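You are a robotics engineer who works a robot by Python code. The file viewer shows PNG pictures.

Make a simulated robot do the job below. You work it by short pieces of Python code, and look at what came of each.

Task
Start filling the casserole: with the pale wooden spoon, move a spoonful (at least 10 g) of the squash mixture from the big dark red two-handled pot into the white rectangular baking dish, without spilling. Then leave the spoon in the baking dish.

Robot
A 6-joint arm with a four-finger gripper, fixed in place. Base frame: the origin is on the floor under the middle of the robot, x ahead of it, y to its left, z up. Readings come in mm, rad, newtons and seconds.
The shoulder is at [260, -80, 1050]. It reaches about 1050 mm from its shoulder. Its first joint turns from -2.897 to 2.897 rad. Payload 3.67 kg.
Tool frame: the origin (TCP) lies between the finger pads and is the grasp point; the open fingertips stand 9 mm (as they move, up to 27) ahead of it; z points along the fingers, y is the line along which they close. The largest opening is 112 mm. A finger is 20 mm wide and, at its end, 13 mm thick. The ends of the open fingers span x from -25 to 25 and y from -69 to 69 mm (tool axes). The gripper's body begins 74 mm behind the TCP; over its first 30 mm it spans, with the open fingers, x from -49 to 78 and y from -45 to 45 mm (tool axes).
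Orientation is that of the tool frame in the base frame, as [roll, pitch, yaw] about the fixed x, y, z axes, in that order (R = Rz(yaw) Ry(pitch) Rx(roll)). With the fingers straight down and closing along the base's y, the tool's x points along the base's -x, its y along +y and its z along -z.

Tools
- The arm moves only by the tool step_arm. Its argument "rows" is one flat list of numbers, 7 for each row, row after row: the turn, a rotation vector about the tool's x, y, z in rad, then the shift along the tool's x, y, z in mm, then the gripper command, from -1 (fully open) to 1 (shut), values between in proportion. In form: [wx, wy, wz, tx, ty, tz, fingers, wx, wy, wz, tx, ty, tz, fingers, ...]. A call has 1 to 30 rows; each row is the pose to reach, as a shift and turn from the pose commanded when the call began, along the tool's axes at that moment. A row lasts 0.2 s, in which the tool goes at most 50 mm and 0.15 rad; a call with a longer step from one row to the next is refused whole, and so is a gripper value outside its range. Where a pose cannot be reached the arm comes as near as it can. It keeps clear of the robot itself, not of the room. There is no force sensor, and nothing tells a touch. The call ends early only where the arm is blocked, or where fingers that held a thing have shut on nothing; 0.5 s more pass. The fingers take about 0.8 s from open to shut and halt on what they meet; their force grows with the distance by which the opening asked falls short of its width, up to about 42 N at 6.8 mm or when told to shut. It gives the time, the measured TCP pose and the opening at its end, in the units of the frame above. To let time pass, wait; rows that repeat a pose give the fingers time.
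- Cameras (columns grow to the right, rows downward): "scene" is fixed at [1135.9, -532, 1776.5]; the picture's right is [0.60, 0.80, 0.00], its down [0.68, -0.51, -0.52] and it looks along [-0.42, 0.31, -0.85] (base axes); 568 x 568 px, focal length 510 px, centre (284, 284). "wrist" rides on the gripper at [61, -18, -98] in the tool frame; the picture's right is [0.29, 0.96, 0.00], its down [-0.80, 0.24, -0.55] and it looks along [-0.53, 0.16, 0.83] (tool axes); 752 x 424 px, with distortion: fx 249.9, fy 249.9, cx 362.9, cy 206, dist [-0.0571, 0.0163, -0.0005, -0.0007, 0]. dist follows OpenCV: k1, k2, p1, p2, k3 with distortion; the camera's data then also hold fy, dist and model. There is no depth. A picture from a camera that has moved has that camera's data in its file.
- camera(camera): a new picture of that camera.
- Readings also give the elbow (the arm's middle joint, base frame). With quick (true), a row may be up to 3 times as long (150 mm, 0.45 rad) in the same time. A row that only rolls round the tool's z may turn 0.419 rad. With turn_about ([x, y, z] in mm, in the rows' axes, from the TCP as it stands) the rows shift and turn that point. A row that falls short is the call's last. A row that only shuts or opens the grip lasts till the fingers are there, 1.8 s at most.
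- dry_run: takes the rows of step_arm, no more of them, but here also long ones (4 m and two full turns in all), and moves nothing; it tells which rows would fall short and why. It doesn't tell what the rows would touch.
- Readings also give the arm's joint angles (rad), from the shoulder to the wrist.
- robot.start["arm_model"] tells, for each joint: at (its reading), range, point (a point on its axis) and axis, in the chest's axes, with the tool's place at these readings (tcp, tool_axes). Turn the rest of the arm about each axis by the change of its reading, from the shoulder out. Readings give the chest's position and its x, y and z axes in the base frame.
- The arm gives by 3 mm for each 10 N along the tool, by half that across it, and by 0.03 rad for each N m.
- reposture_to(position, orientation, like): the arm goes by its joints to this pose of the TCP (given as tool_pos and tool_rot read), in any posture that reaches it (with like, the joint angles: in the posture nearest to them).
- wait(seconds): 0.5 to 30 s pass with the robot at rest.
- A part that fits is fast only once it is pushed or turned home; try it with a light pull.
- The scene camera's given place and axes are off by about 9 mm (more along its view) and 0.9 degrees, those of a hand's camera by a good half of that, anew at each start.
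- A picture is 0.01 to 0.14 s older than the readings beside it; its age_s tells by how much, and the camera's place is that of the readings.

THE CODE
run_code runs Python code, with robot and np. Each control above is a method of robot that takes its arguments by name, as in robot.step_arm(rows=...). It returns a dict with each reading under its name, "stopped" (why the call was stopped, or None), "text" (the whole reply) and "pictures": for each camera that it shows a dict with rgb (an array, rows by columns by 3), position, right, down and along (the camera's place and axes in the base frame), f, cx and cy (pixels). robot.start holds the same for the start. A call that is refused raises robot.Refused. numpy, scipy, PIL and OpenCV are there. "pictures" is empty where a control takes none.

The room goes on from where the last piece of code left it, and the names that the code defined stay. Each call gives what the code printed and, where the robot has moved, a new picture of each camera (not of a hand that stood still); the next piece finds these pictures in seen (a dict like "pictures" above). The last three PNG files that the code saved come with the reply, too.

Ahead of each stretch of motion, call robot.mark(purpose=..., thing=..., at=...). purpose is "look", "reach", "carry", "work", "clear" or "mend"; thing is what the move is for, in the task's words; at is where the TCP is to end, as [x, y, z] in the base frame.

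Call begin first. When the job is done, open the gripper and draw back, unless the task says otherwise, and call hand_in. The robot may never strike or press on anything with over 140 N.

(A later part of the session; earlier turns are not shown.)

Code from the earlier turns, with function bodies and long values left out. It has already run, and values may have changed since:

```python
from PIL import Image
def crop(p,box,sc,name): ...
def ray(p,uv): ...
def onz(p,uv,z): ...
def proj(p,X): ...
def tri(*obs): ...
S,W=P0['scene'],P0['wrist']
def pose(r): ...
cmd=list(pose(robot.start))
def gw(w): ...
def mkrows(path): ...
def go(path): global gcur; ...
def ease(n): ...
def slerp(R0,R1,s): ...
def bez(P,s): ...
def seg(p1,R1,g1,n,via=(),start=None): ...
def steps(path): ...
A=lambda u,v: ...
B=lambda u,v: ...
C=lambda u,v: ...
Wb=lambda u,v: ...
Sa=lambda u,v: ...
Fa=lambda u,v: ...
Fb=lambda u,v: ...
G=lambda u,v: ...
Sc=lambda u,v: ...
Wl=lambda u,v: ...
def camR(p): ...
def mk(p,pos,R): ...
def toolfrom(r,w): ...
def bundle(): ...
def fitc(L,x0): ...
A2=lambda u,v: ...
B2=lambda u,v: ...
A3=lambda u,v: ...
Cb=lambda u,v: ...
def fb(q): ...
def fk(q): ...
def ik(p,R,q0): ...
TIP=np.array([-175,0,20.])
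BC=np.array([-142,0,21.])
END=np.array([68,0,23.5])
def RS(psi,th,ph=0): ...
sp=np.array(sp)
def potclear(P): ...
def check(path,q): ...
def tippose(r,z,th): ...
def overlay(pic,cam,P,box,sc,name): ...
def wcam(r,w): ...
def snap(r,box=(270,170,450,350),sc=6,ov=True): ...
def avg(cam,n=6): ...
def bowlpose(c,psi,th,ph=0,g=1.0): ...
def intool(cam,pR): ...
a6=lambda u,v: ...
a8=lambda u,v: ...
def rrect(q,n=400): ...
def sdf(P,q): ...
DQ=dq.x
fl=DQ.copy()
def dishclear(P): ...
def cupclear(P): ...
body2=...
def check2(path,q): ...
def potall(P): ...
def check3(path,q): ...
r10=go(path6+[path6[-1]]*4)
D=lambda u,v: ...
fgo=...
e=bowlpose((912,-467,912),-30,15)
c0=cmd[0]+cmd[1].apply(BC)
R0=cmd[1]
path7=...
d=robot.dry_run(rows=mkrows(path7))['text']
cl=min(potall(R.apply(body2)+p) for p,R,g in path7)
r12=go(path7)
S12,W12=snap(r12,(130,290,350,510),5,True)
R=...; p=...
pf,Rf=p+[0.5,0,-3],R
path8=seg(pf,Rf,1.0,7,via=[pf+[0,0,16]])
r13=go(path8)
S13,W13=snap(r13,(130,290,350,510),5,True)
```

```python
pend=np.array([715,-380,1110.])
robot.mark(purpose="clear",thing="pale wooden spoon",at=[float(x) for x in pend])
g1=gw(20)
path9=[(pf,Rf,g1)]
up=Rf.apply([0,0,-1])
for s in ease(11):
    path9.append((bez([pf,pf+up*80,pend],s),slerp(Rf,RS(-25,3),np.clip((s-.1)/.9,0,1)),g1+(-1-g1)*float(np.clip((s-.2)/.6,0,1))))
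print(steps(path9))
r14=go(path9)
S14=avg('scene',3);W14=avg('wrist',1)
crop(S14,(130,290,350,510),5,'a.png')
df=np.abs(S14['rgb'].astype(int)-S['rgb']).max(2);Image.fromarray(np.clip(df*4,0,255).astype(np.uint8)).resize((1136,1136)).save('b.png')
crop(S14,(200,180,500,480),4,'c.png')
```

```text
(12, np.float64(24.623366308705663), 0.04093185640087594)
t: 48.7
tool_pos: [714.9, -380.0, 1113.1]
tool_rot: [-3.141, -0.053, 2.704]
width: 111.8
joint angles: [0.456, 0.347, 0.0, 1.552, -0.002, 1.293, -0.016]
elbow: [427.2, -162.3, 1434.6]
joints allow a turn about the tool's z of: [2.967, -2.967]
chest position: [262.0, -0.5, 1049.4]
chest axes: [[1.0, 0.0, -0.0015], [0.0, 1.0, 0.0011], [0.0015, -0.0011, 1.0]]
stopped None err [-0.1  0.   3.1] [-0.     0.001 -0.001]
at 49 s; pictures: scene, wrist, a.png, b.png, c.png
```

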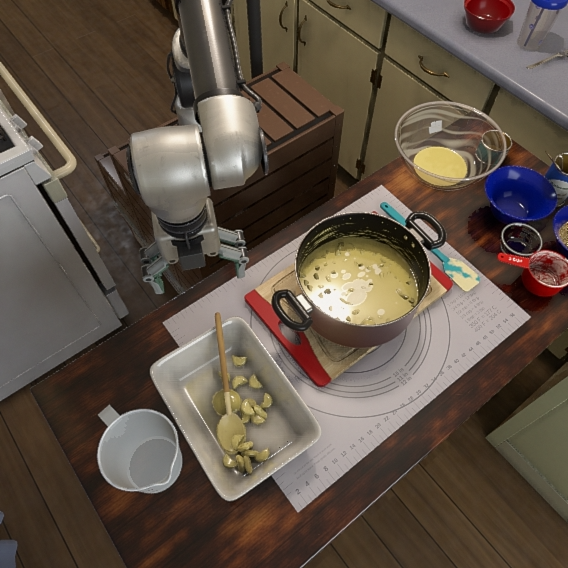

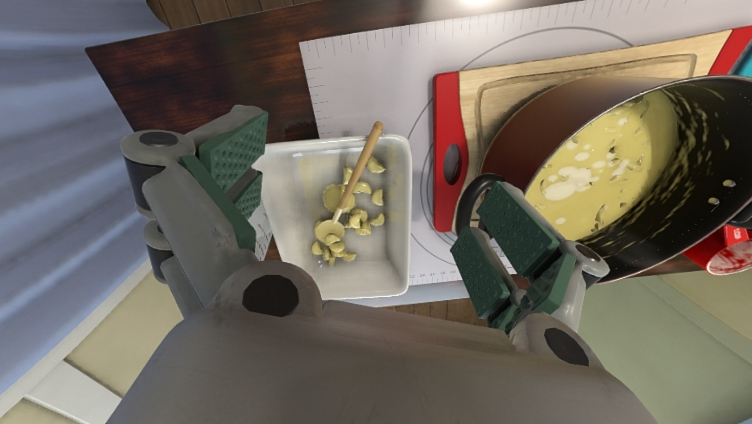

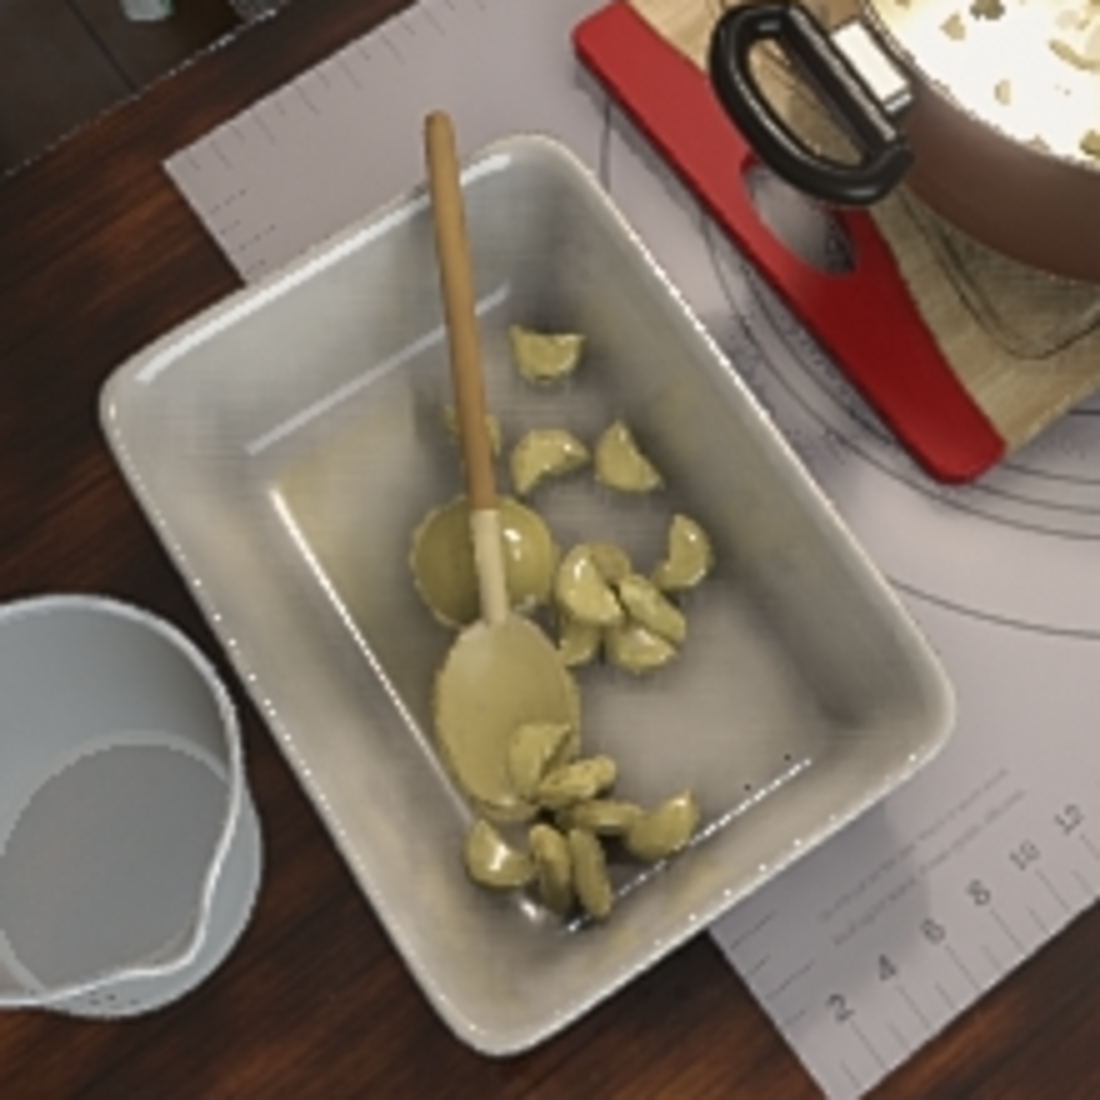

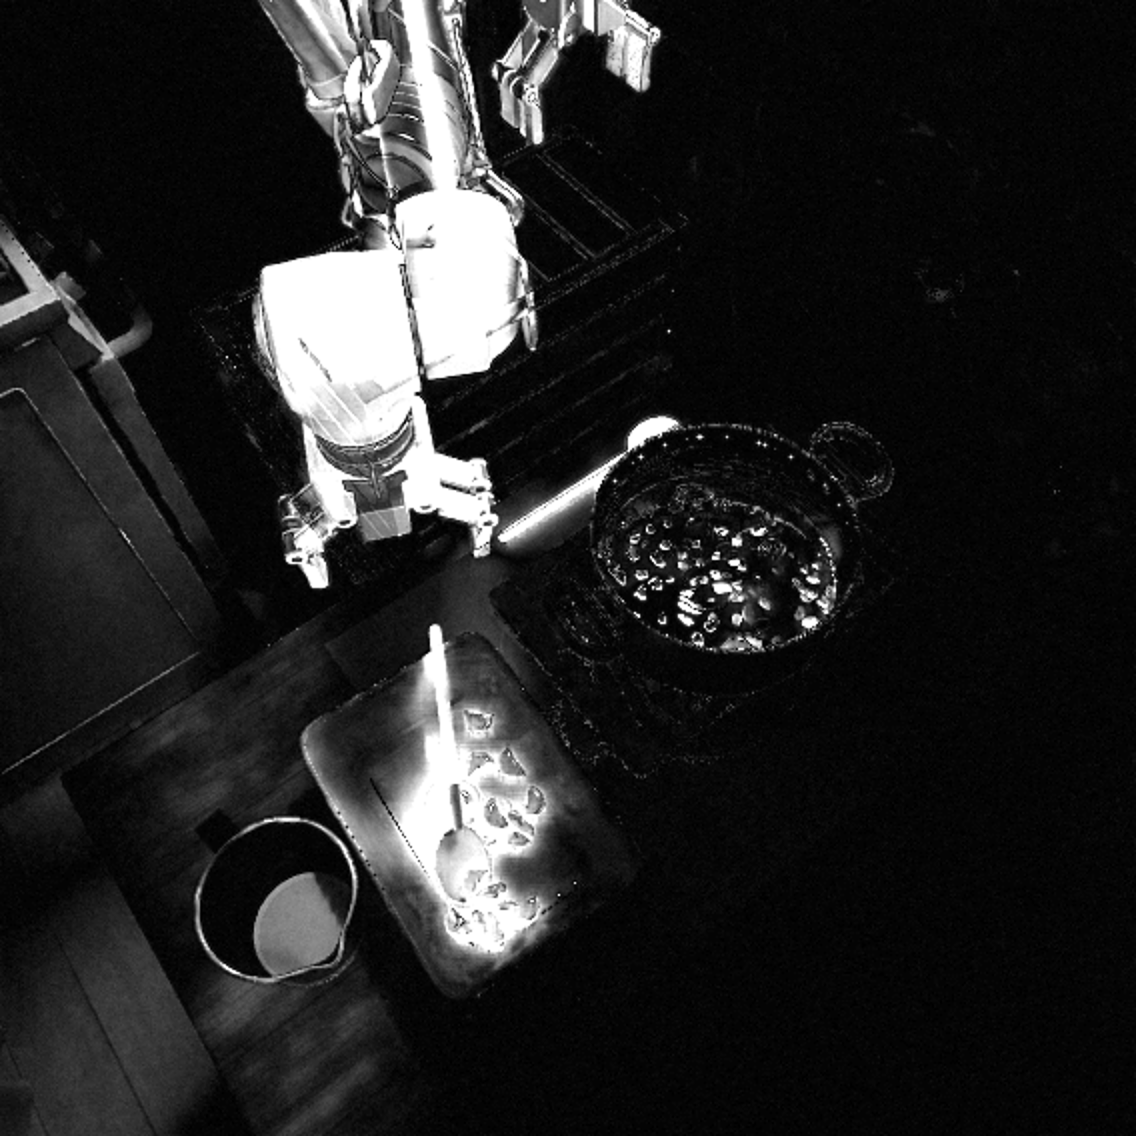

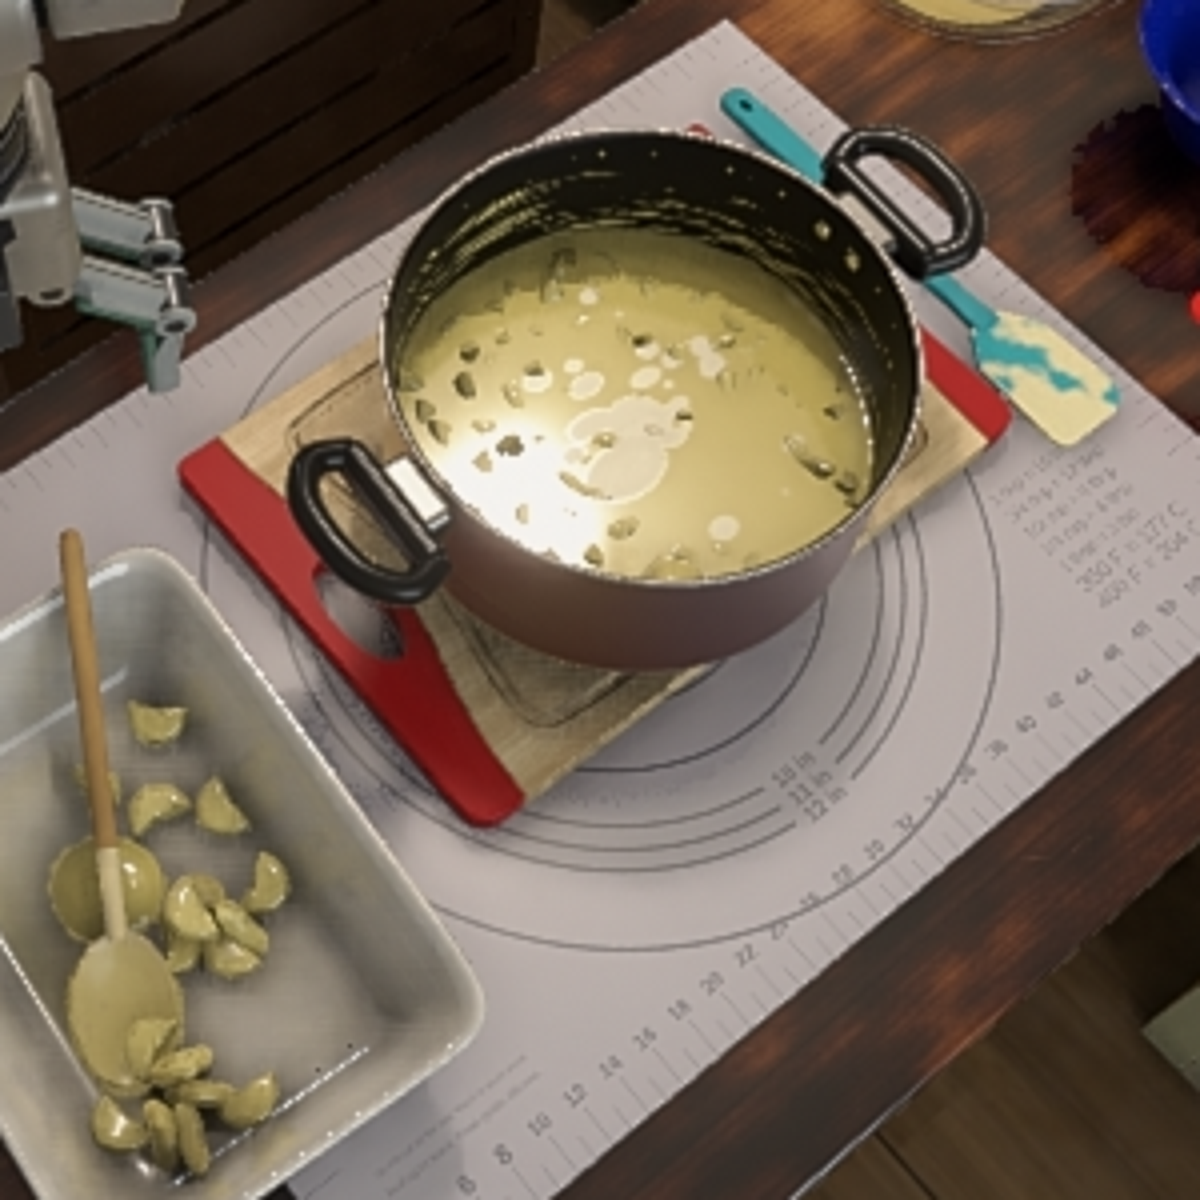

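```python
crop(W14,(260,60,540,320),4,'a.png')
```

```text
at 49 s; pictures: a.png
```

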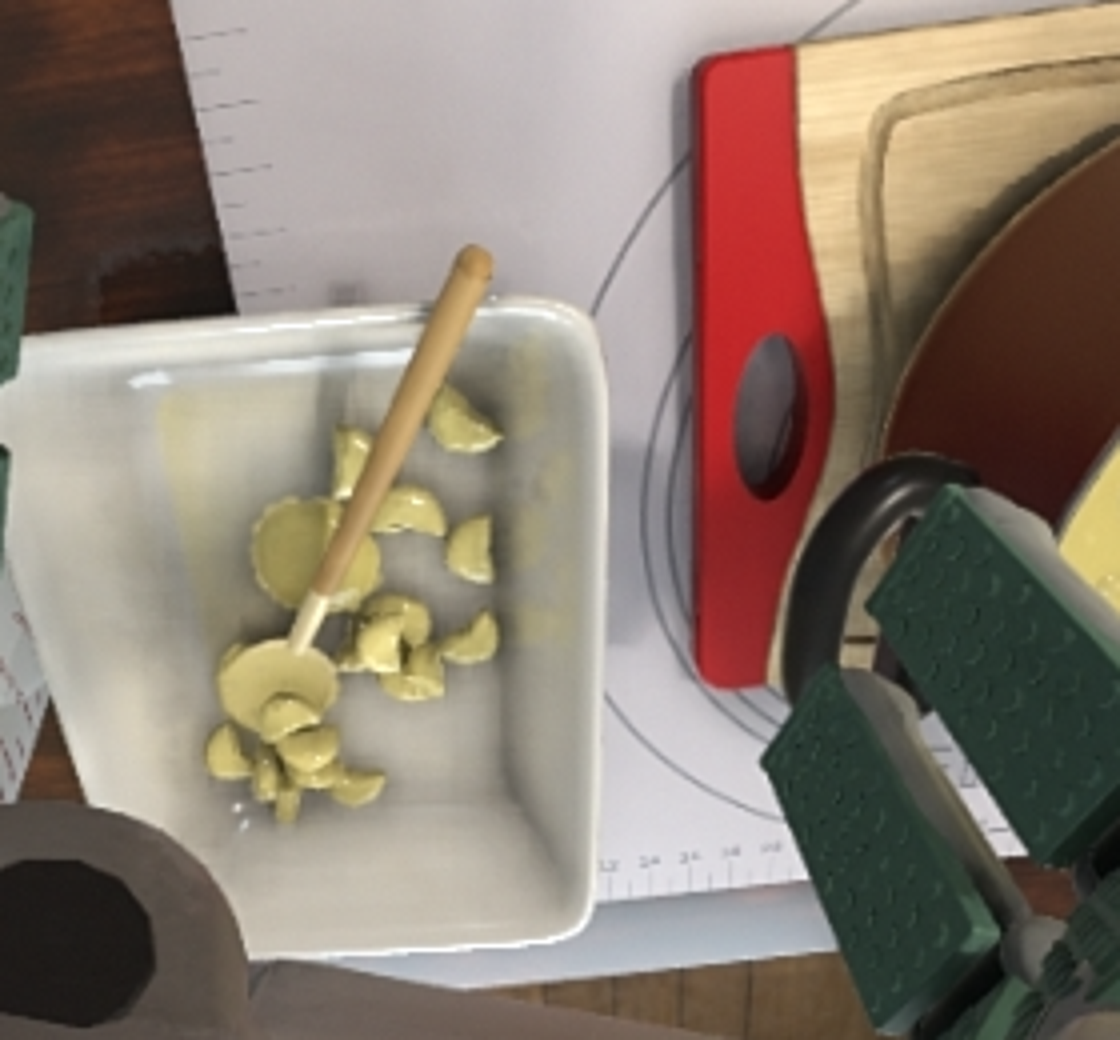

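Request:
hand_in()

```text
Handed in.
```

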